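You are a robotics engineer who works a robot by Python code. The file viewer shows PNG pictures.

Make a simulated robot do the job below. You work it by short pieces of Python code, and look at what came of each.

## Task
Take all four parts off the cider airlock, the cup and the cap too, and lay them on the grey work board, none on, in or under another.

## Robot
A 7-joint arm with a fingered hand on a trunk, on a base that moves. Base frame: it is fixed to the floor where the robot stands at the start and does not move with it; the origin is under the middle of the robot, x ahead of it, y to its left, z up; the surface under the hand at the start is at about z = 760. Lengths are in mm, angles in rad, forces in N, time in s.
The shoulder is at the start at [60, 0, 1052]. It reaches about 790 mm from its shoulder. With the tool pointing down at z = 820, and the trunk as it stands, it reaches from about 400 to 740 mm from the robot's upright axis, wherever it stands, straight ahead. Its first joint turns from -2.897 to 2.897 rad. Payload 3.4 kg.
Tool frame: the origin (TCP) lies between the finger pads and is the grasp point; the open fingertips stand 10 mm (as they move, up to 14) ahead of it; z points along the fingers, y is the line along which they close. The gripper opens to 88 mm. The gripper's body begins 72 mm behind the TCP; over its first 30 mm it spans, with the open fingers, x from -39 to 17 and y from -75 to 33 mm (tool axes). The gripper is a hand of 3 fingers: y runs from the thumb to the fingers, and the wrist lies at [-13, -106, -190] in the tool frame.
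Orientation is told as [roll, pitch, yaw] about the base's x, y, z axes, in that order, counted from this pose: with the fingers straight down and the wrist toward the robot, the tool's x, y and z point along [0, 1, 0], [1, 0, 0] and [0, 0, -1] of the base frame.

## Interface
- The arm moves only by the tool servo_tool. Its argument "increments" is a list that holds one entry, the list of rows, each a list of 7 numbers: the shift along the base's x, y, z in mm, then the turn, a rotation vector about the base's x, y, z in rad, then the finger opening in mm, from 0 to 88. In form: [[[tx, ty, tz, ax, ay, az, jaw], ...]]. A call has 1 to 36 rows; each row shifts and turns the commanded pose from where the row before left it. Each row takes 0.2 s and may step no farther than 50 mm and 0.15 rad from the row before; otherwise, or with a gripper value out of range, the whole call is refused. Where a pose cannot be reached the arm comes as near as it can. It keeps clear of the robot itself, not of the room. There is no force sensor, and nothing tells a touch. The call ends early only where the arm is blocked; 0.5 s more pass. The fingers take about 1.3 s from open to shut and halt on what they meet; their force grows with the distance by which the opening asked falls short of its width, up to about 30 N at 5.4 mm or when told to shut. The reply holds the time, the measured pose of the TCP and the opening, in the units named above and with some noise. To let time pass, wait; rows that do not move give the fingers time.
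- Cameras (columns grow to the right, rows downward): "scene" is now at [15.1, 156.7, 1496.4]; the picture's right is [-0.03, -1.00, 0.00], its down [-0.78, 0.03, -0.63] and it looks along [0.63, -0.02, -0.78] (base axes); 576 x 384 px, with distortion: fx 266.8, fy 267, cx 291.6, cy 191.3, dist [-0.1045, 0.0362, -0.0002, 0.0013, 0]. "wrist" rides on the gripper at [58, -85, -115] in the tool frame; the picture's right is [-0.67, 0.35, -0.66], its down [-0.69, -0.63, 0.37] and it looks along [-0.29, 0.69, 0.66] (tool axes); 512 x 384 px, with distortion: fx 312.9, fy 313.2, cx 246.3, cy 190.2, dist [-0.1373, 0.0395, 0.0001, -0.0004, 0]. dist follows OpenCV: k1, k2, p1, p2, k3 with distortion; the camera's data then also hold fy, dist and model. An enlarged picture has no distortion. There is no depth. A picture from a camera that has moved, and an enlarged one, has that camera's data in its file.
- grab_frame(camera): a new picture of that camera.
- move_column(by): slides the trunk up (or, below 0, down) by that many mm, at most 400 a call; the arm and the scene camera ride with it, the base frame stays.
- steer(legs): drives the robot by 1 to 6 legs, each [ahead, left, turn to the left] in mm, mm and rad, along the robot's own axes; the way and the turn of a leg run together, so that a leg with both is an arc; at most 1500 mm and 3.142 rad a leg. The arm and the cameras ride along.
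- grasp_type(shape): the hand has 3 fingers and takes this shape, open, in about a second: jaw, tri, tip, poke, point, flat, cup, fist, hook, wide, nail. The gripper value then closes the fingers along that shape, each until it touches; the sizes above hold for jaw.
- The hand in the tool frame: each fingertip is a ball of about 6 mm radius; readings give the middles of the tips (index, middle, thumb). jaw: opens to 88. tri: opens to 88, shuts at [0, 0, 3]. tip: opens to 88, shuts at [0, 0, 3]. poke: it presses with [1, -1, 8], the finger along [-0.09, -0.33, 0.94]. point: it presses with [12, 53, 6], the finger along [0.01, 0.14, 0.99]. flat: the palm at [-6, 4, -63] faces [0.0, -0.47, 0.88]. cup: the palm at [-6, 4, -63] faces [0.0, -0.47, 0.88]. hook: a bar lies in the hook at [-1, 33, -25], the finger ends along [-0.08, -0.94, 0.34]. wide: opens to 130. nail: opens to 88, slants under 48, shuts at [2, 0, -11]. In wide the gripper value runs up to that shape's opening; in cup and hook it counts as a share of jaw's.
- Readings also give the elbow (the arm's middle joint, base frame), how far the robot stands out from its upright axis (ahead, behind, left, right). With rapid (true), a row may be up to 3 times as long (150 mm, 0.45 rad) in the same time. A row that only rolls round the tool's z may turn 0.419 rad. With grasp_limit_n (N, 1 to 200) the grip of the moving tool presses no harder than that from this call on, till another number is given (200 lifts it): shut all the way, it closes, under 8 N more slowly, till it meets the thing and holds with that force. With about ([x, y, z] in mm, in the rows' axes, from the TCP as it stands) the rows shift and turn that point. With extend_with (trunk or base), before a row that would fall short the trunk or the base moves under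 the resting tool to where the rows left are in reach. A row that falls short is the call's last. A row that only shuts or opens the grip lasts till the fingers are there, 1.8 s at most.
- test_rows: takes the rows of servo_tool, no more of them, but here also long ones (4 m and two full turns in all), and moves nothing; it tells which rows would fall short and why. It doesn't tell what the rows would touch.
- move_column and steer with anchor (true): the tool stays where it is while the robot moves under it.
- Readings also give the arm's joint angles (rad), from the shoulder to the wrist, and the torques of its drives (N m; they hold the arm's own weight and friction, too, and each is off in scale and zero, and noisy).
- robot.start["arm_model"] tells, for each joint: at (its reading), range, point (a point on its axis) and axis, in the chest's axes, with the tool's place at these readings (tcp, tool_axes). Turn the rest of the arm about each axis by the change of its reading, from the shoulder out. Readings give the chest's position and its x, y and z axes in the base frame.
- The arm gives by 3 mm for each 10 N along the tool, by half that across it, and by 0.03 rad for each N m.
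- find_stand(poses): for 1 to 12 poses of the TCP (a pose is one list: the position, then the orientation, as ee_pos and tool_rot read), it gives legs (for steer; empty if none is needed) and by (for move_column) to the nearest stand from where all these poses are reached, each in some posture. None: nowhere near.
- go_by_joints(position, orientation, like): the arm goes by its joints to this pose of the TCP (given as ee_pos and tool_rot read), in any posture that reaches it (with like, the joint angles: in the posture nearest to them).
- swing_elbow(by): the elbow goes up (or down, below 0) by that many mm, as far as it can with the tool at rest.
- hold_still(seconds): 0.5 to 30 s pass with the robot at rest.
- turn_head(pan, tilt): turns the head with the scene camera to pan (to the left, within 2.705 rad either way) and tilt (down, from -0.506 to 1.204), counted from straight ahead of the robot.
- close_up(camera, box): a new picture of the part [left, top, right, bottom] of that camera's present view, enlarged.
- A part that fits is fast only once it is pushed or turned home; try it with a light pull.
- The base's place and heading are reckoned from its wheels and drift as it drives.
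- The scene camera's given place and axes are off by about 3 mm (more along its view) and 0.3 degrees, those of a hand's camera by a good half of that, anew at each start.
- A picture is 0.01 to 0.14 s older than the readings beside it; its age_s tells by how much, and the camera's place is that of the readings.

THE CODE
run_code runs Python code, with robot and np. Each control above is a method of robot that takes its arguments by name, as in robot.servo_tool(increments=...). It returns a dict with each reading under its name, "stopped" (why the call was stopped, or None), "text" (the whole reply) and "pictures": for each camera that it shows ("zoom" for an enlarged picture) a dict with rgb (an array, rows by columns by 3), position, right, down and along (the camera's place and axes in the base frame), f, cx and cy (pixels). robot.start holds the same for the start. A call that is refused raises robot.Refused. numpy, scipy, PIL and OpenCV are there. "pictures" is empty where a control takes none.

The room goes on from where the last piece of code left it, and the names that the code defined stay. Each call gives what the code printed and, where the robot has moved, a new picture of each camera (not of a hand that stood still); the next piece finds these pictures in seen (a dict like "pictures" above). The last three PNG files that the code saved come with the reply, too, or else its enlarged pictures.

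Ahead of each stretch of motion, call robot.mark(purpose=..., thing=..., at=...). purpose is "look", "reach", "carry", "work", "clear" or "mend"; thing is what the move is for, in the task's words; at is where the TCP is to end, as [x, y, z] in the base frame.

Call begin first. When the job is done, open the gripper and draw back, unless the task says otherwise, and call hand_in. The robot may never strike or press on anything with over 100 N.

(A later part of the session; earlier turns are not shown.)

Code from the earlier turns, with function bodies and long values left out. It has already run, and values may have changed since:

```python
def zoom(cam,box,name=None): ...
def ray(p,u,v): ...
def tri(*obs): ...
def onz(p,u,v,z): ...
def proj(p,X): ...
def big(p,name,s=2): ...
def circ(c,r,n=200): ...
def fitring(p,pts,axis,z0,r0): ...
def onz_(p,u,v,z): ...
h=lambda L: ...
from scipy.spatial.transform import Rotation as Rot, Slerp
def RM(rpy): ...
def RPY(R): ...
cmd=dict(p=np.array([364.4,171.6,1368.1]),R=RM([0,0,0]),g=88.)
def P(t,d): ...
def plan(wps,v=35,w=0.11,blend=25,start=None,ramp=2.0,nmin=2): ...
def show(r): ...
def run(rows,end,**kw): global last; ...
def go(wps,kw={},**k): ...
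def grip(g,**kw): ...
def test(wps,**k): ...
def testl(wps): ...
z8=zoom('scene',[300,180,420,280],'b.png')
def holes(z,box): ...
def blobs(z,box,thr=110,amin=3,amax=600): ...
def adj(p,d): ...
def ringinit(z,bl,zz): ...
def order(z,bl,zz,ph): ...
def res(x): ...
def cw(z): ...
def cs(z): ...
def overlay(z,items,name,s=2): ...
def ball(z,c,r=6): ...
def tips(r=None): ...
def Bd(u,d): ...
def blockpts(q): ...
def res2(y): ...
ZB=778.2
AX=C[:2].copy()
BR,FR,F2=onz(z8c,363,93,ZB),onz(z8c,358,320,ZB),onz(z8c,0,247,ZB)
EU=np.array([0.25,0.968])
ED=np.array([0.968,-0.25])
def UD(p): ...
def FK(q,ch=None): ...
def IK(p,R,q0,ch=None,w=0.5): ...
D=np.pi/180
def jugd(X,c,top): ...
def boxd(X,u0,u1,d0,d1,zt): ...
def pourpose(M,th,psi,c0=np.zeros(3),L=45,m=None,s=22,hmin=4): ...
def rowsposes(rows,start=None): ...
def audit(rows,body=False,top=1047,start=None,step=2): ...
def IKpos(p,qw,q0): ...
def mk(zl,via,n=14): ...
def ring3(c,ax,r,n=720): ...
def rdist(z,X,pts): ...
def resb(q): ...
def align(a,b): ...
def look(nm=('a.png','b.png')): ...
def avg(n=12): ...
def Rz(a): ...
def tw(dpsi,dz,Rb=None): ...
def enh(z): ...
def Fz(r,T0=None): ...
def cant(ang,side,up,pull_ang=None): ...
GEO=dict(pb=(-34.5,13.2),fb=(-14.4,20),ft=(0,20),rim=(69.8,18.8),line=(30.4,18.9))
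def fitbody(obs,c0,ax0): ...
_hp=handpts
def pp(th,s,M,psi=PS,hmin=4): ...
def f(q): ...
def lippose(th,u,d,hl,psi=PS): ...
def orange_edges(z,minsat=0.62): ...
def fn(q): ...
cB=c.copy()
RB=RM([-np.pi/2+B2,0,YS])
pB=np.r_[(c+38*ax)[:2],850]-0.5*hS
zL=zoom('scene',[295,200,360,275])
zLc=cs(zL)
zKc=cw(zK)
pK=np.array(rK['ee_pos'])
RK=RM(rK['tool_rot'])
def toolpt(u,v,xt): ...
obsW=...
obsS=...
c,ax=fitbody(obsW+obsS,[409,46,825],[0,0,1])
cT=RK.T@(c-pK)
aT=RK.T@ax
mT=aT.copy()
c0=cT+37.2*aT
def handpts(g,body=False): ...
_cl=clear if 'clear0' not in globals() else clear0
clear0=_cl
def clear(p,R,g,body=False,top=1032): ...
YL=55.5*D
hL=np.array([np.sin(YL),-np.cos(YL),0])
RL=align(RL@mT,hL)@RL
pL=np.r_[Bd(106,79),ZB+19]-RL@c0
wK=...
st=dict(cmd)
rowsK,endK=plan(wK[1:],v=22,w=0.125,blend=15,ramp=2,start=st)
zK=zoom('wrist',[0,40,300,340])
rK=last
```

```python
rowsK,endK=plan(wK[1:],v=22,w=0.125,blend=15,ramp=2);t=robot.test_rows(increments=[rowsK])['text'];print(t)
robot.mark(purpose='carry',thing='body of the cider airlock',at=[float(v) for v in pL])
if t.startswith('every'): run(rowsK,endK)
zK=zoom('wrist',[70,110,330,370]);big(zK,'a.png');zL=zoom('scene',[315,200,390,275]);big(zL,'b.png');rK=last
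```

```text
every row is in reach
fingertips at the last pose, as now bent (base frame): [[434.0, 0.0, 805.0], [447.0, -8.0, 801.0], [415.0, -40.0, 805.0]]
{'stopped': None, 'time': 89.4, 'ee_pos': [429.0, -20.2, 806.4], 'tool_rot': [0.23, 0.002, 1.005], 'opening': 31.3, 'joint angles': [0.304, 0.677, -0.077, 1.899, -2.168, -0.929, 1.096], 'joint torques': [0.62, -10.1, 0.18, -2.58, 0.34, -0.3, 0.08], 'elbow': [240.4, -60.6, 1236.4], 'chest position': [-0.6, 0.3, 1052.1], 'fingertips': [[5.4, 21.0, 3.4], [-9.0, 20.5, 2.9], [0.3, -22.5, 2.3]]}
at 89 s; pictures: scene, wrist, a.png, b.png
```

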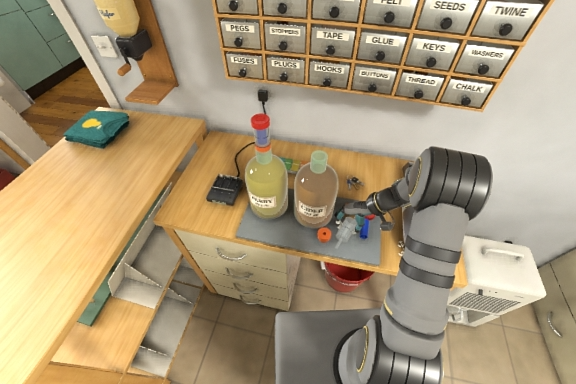

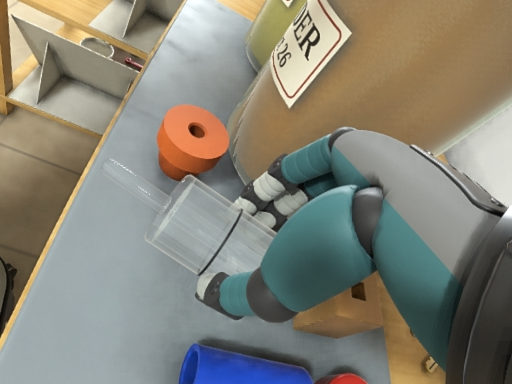

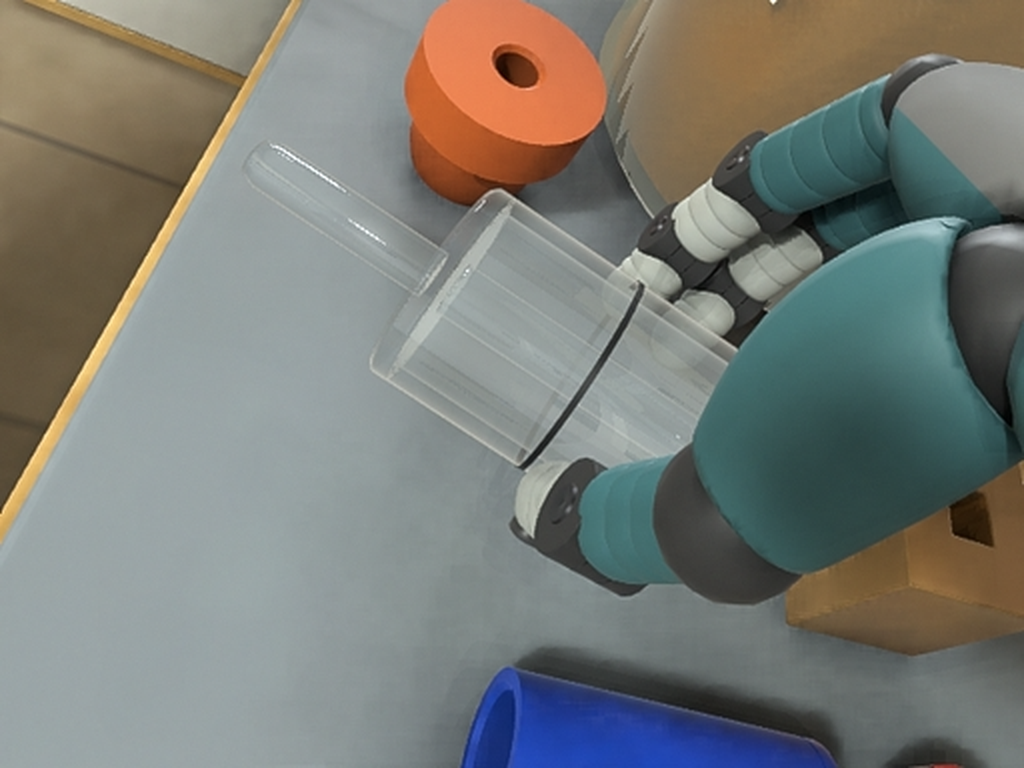

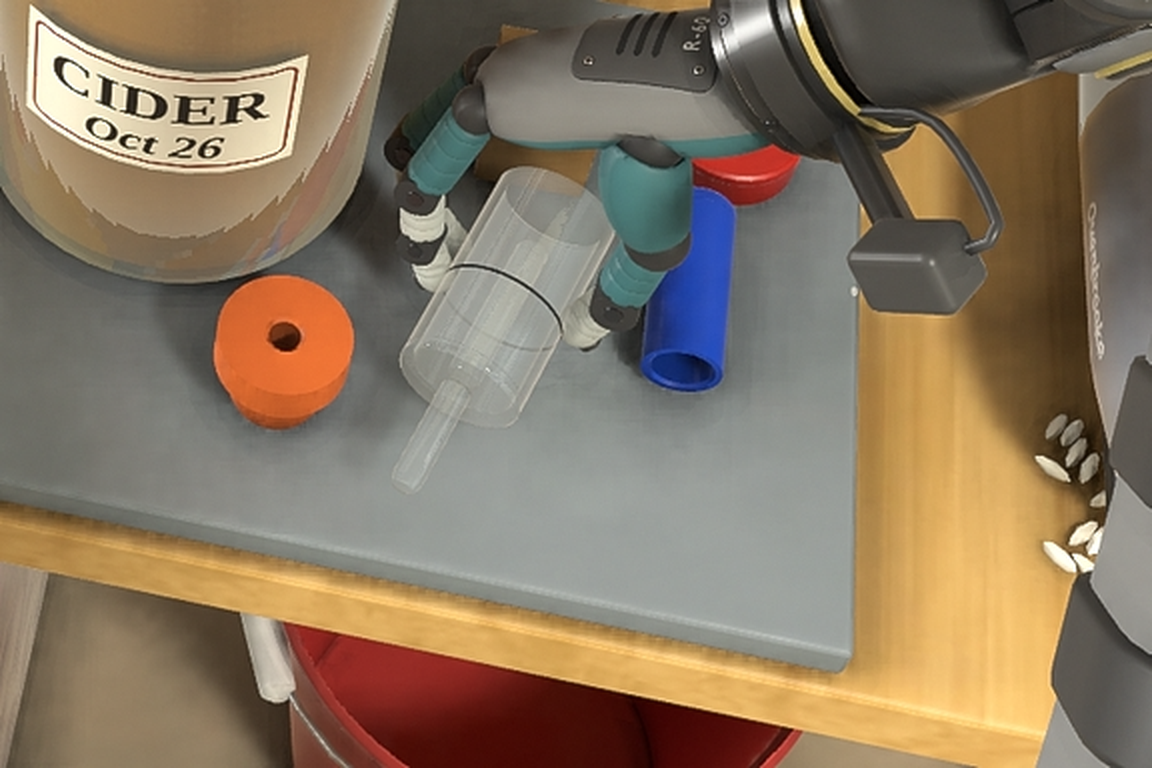

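```python
zLc=cs(zL);zKc=cw(zK);pK=np.array(rK['ee_pos']);RK=RM(rK['tool_rot'])
GEO['tip']=(-35.5,3.8)
obsW=[(zKc,'line',h([(641,285),(625,325),(595,372),(555,430),(522,467)])),(zKc,'bot',h([(492,190),(455,228),(405,300),(371,365)])),(zKc,'tip',h([(262,143),(243,168)]))]
obsS=[(zLc,'rim',h([(505,175),(535,166),(575,180)])),(zLc,'line',h([(451,268),(480,266),(520,282),(550,305),(563,330)])),(zLc,'bot',h([(401,362),(415,395),(495,428),(518,418)])),(zLc,'tip',h([(392,480),(405,493)]))]
c,ax=fitbody(obsW+obsS,pK+RK@cT,RK@aT);print(c,ax,'tip',UD(c-36.5*ax),'rim',UD(c+69.8*ax),'mid z',(c+35*ax)[2])
T0=np.array(last['joint torques'])
Rc=align(ax,[ax[0],ax[1],0]);dz=(c+37*ax)[2]-(777.3+18.9);print(dz,np.degrees(Rot.from_matrix(Rc).as_rotvec()))
if abs(dz-10)<4 and Rot.from_matrix(Rc).magnitude()<0.08:
    r=go([(cmd['p']+[0,0,-dz-0.7],Rc@cmd['R'],0)],v=4,ramp=1.5);print(Fz(r),np.array(r['ee_pos'])-cmd['p'])
zK=zoom('wrist',[70,110,330,370]);big(zK,'a.png')
```

```text
fit 3.2 [0.2349 0.2599 0.4052 0.0092 0.0099]
[397.1701  -1.6268 805.7599] [ 0.834  -0.5506  0.0365] tip [131.  12.] rim [ 97. 112.] mid z 807.038012107886
10.911046119169328 [1.153  1.7464 0.    ]
{'stopped': None, 'time': 90.5, 'ee_pos': [428.3, -21.0, 795.2], 'tool_rot': [0.266, -0.003, 1.006], 'opening': 31.3, 'joint angles': [0.307, 0.735, -0.079, 1.857, -2.169, -0.949, 1.107], 'joint torques': [0.73, -9.67, 0.03, -2.47, 0.14, -0.32, 0.15], 'elbow': [249.1, -63.3, 1223.4], 'chest position': [-0.7, 0.3, 1052.2], 'fingertips': [[5.4, 21.0, 3.4], [-9.0, 20.5, 2.9], [1.3, -22.8, 1.8]]}
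[-0.9 -0.3 -0.1] [ 1.688   0.2287 -1.2411]
at 91 s; pictures: scene, wrist, a.png
```

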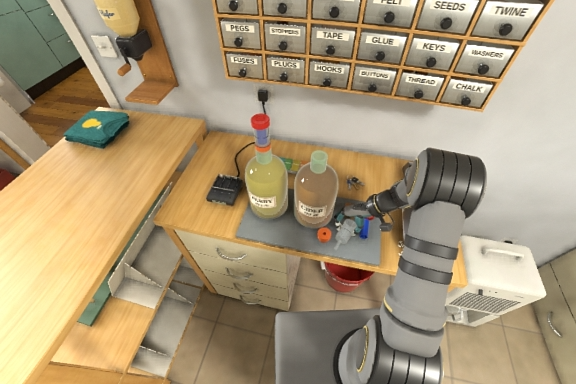

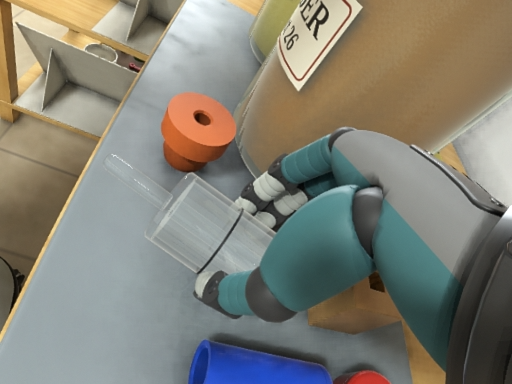

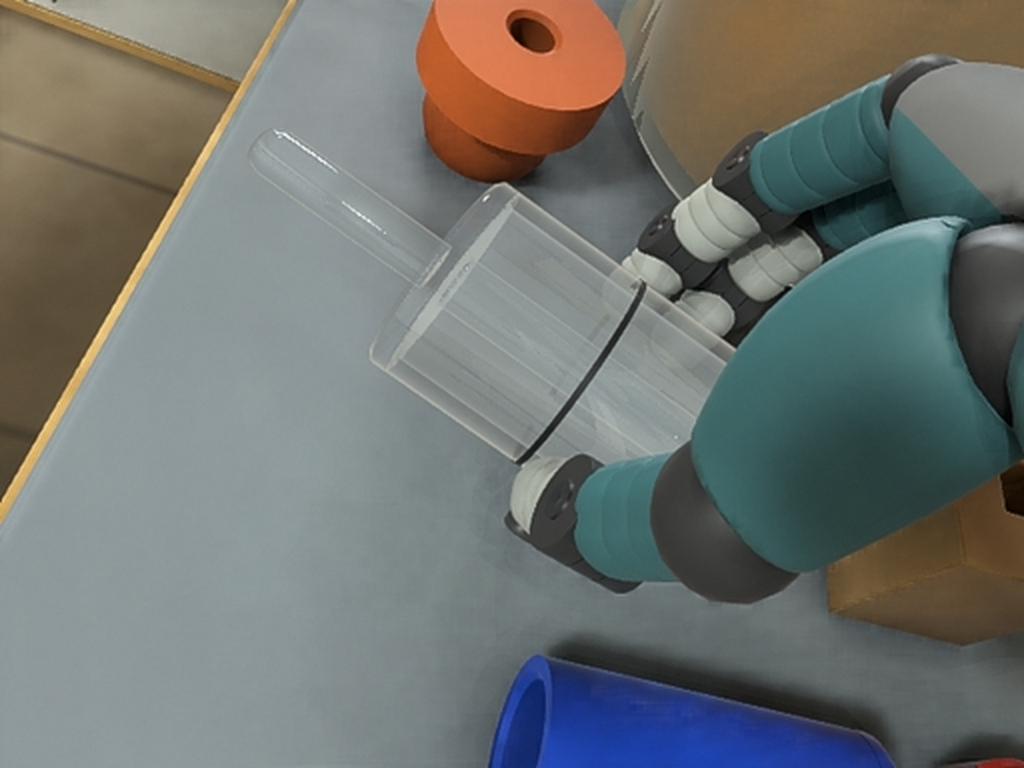

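```python
r=go([(cmd['p']+[0,0,-1.2],None,0)],v=4,ramp=1,nmin=1);print(Fz(r))
robot.mark(purpose='clear',thing='body of the cider airlock',at=[float(v) for v in cmd['p']+[-25,-15,190]])
r=grip(46)
zK=zoom('wrist',[70,110,330,370]);big(zK,'a.png');zL=zoom('scene',[315,200,390,275]);big(zL,'b.png')
```

```text
{'stopped': None, 'time': 90.9, 'ee_pos': [428.4, -21.3, 794.7], 'tool_rot': [0.267, -0.002, 1.006], 'opening': 31.3, 'joint angles': [0.307, 0.738, -0.079, 1.854, -2.169, -0.953, 1.105], 'joint torques': [1.11, -8.33, -0.8, -2.07, -0.1, 0.11, 0.01], 'elbow': [249.9, -64.5, 1223.9], 'chest position': [-0.9, 0.3, 1052.2], 'fingertips': [[5.4, 21.0, 3.4], [-9.0, 20.5, 2.9], [1.3, -22.8, 1.8]]}
[-1.  -1.3 -3.3]
{'stopped': None, 'time': 92.1, 'ee_pos': [428.7, -21.1, 792.6], 'tool_rot': [0.267, -0.002, 1.006], 'opening': 44.5, 'joint angles': [0.309, 0.744, -0.079, 1.854, -2.168, -0.949, 1.101], 'joint torques': [0.4, -10.9, -0.01, -2.69, 0.24, -0.33, 0.12], 'elbow': [250.7, -61.9, 1222.1], 'chest position': [-0.6, 0.3, 1052.1], 'fingertips': [[5.0, 29.2, 4.1], [-8.6, 27.8, 3.5], [-0.9, -29.8, 2.0]]}
at 92 s; pictures: scene, wrist, a.png, b.png
```

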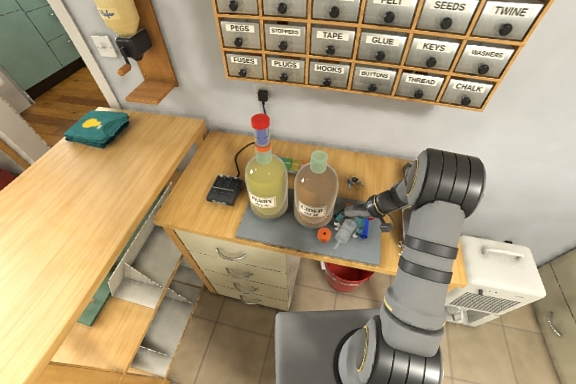

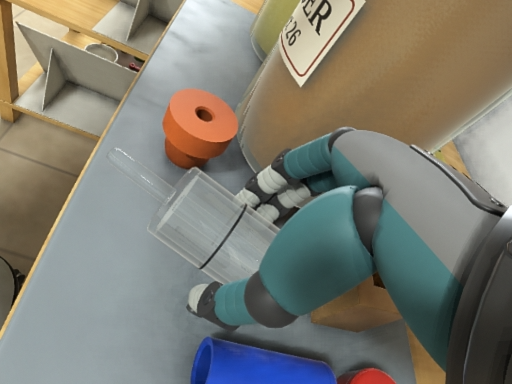

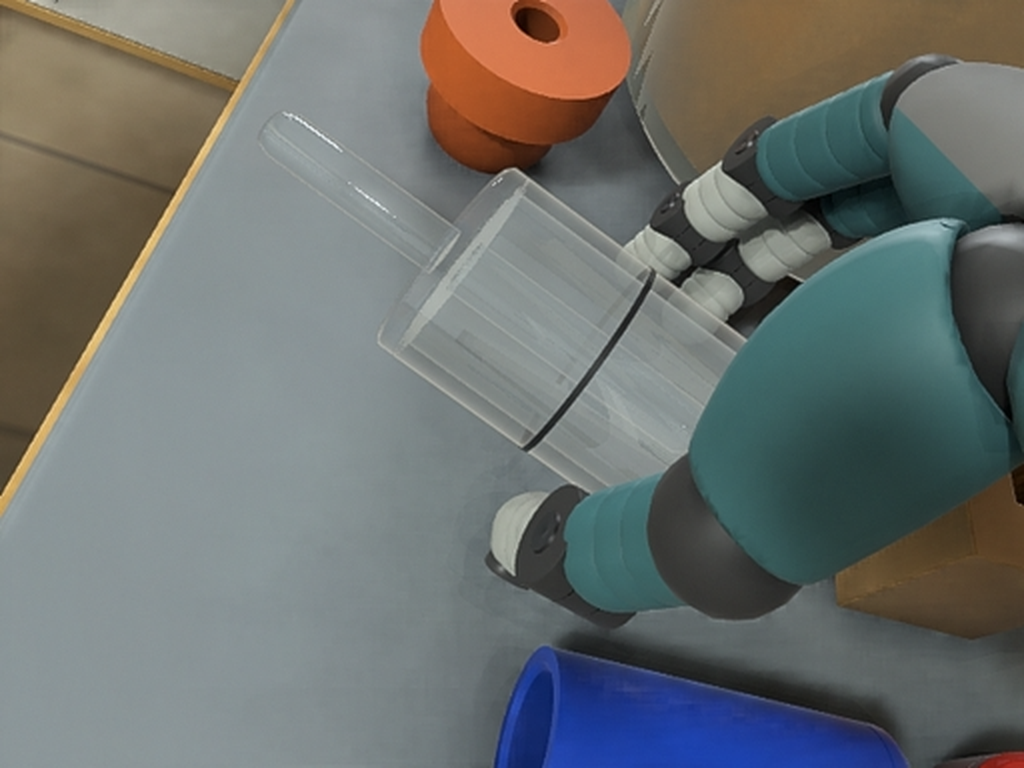

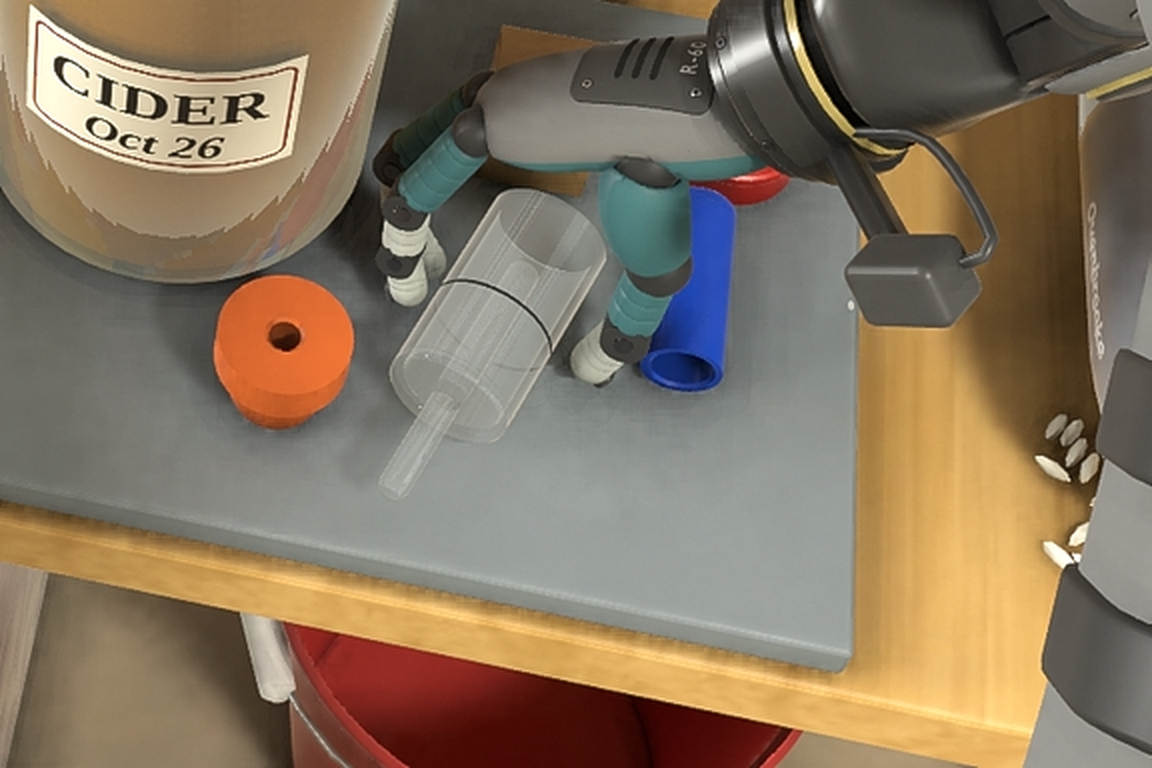

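```python
p=cmd['p'].copy()
wZ=[(p+[0,-1,50],None,47),(p+[-20,-25,130],None,70),(p+[-35,-45,200],None,88)]
rows,end=plan(wZ,v=30,blend=15,ramp=2.5);audit(rows);t=robot.test_rows(increments=[rows])['text'];print(t)
robot.mark(purpose='clear',thing='body of the cider airlock',at=[float(v) for v in end['p']])
if t.startswith('every'): run(rows,end)
zL=zoom('scene',[315,200,390,275]);big(zL,'a.png');zoom('scene',[225,100,400,275],'b.png');zZ=zoom('wrist',[0,130,280,384]);big(zZ,'c.png')
```

```text
i p ['jug', 'perry', 'blk', 'cap', 'vac', 'brd', 'bung', 'cup'] wdist
[[  0 427 -21 801   9 147  26  67  43  11  21  10 397]
 [  2 426 -23 845  12 149  44  83  68  55  36  39 392]
 [  4 414 -38 897  26 163  83 118  88 107  83  86 386]
 [  6 402 -53 948  47 180 132 160  90 158 133 141 389]
 [  8 393 -65 990  72 199 172 198 108 200 174 182 397]
 [  9 392 -66 995  76 202 177 203 111 205 180 187 398]]
every row is in reach
fingertips at the last pose, as now bent (base frame): [[403.0, -38.0, 991.0], [414.0, -47.0, 987.0], [376.0, -91.0, 992.0]]
{'stopped': None, 'time': 94.8, 'ee_pos': [392.5, -66.7, 991.3], 'tool_rot': [0.267, -0.002, 1.006], 'opening': 86.0, 'joint angles': [0.34, 0.243, -0.202, 1.859, -2.423, -1.365, 1.412], 'joint torques': [0.72, -7.57, -0.31, -4.07, 0.37, -0.33, 0.07], 'elbow': [145.5, -38.6, 1298.2], 'chest position': [-1.1, -0.2, 1052.3], 'fingertips': [[4.0, 50.1, 1.5], [-8.6, 49.6, 2.9], [-0.2, -49.9, 0.8]]}
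at 95 s; pictures: scene, wrist, a.png, b.png, c.png
```

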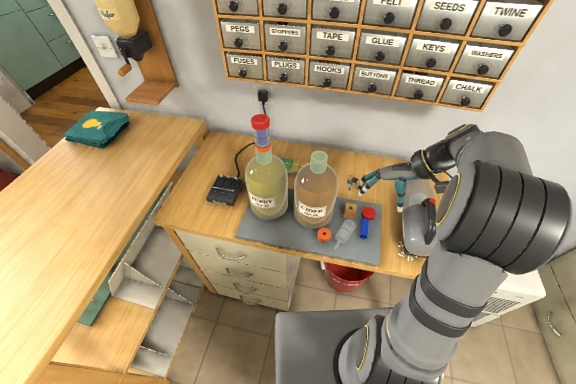

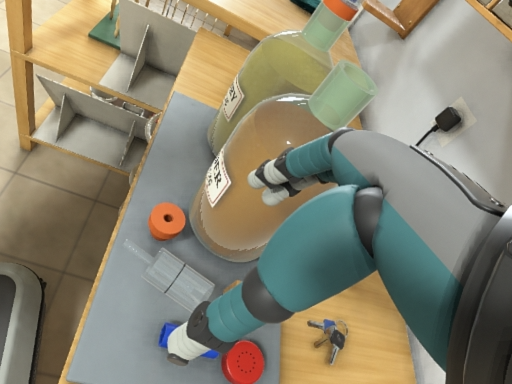

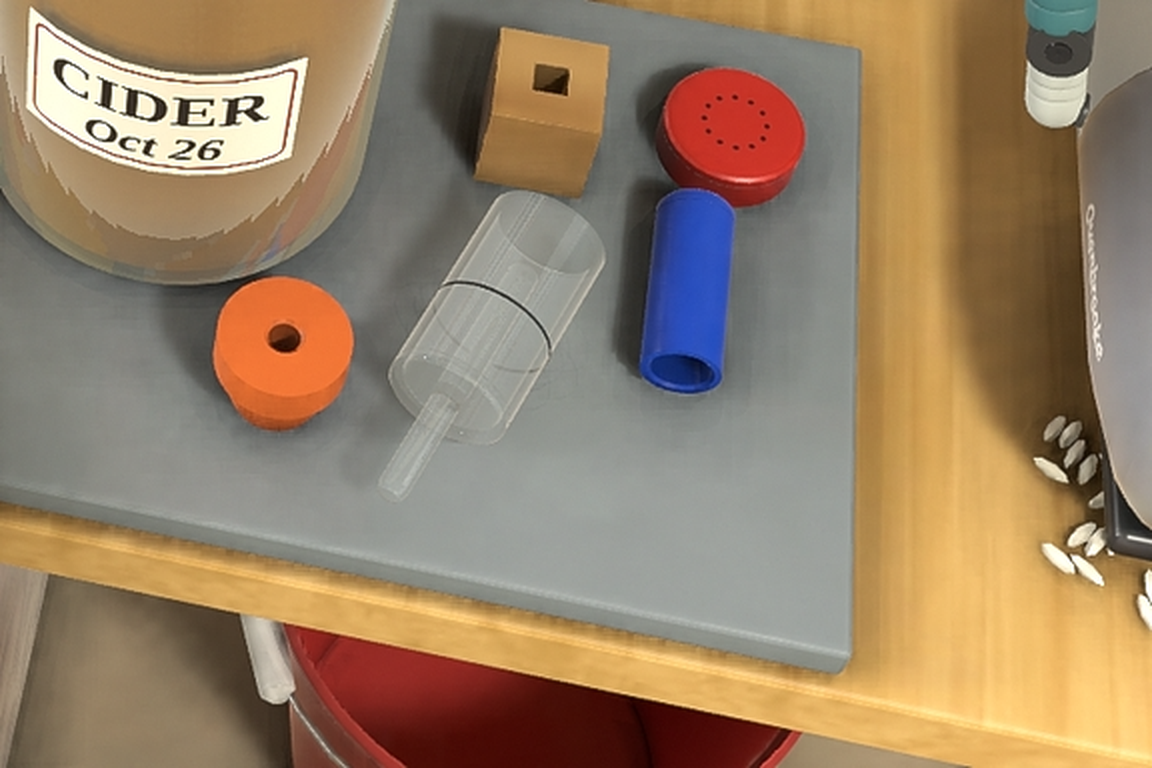

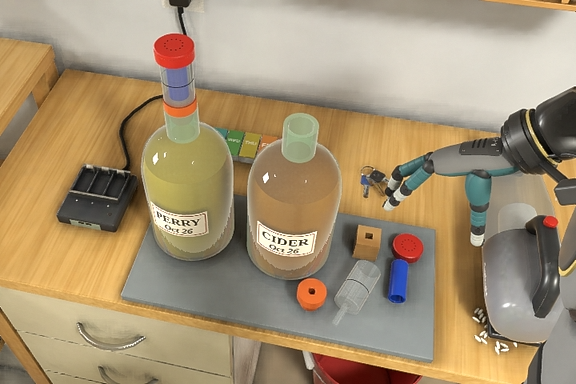

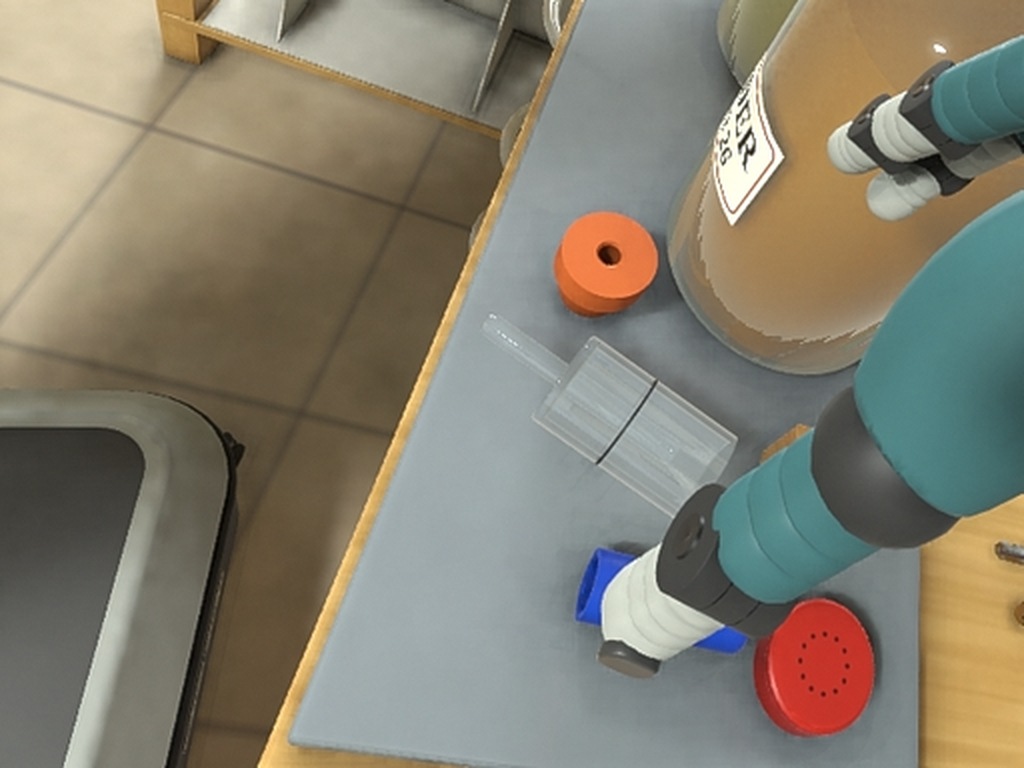

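Request:
hand_in()

```text
Handed in.
```

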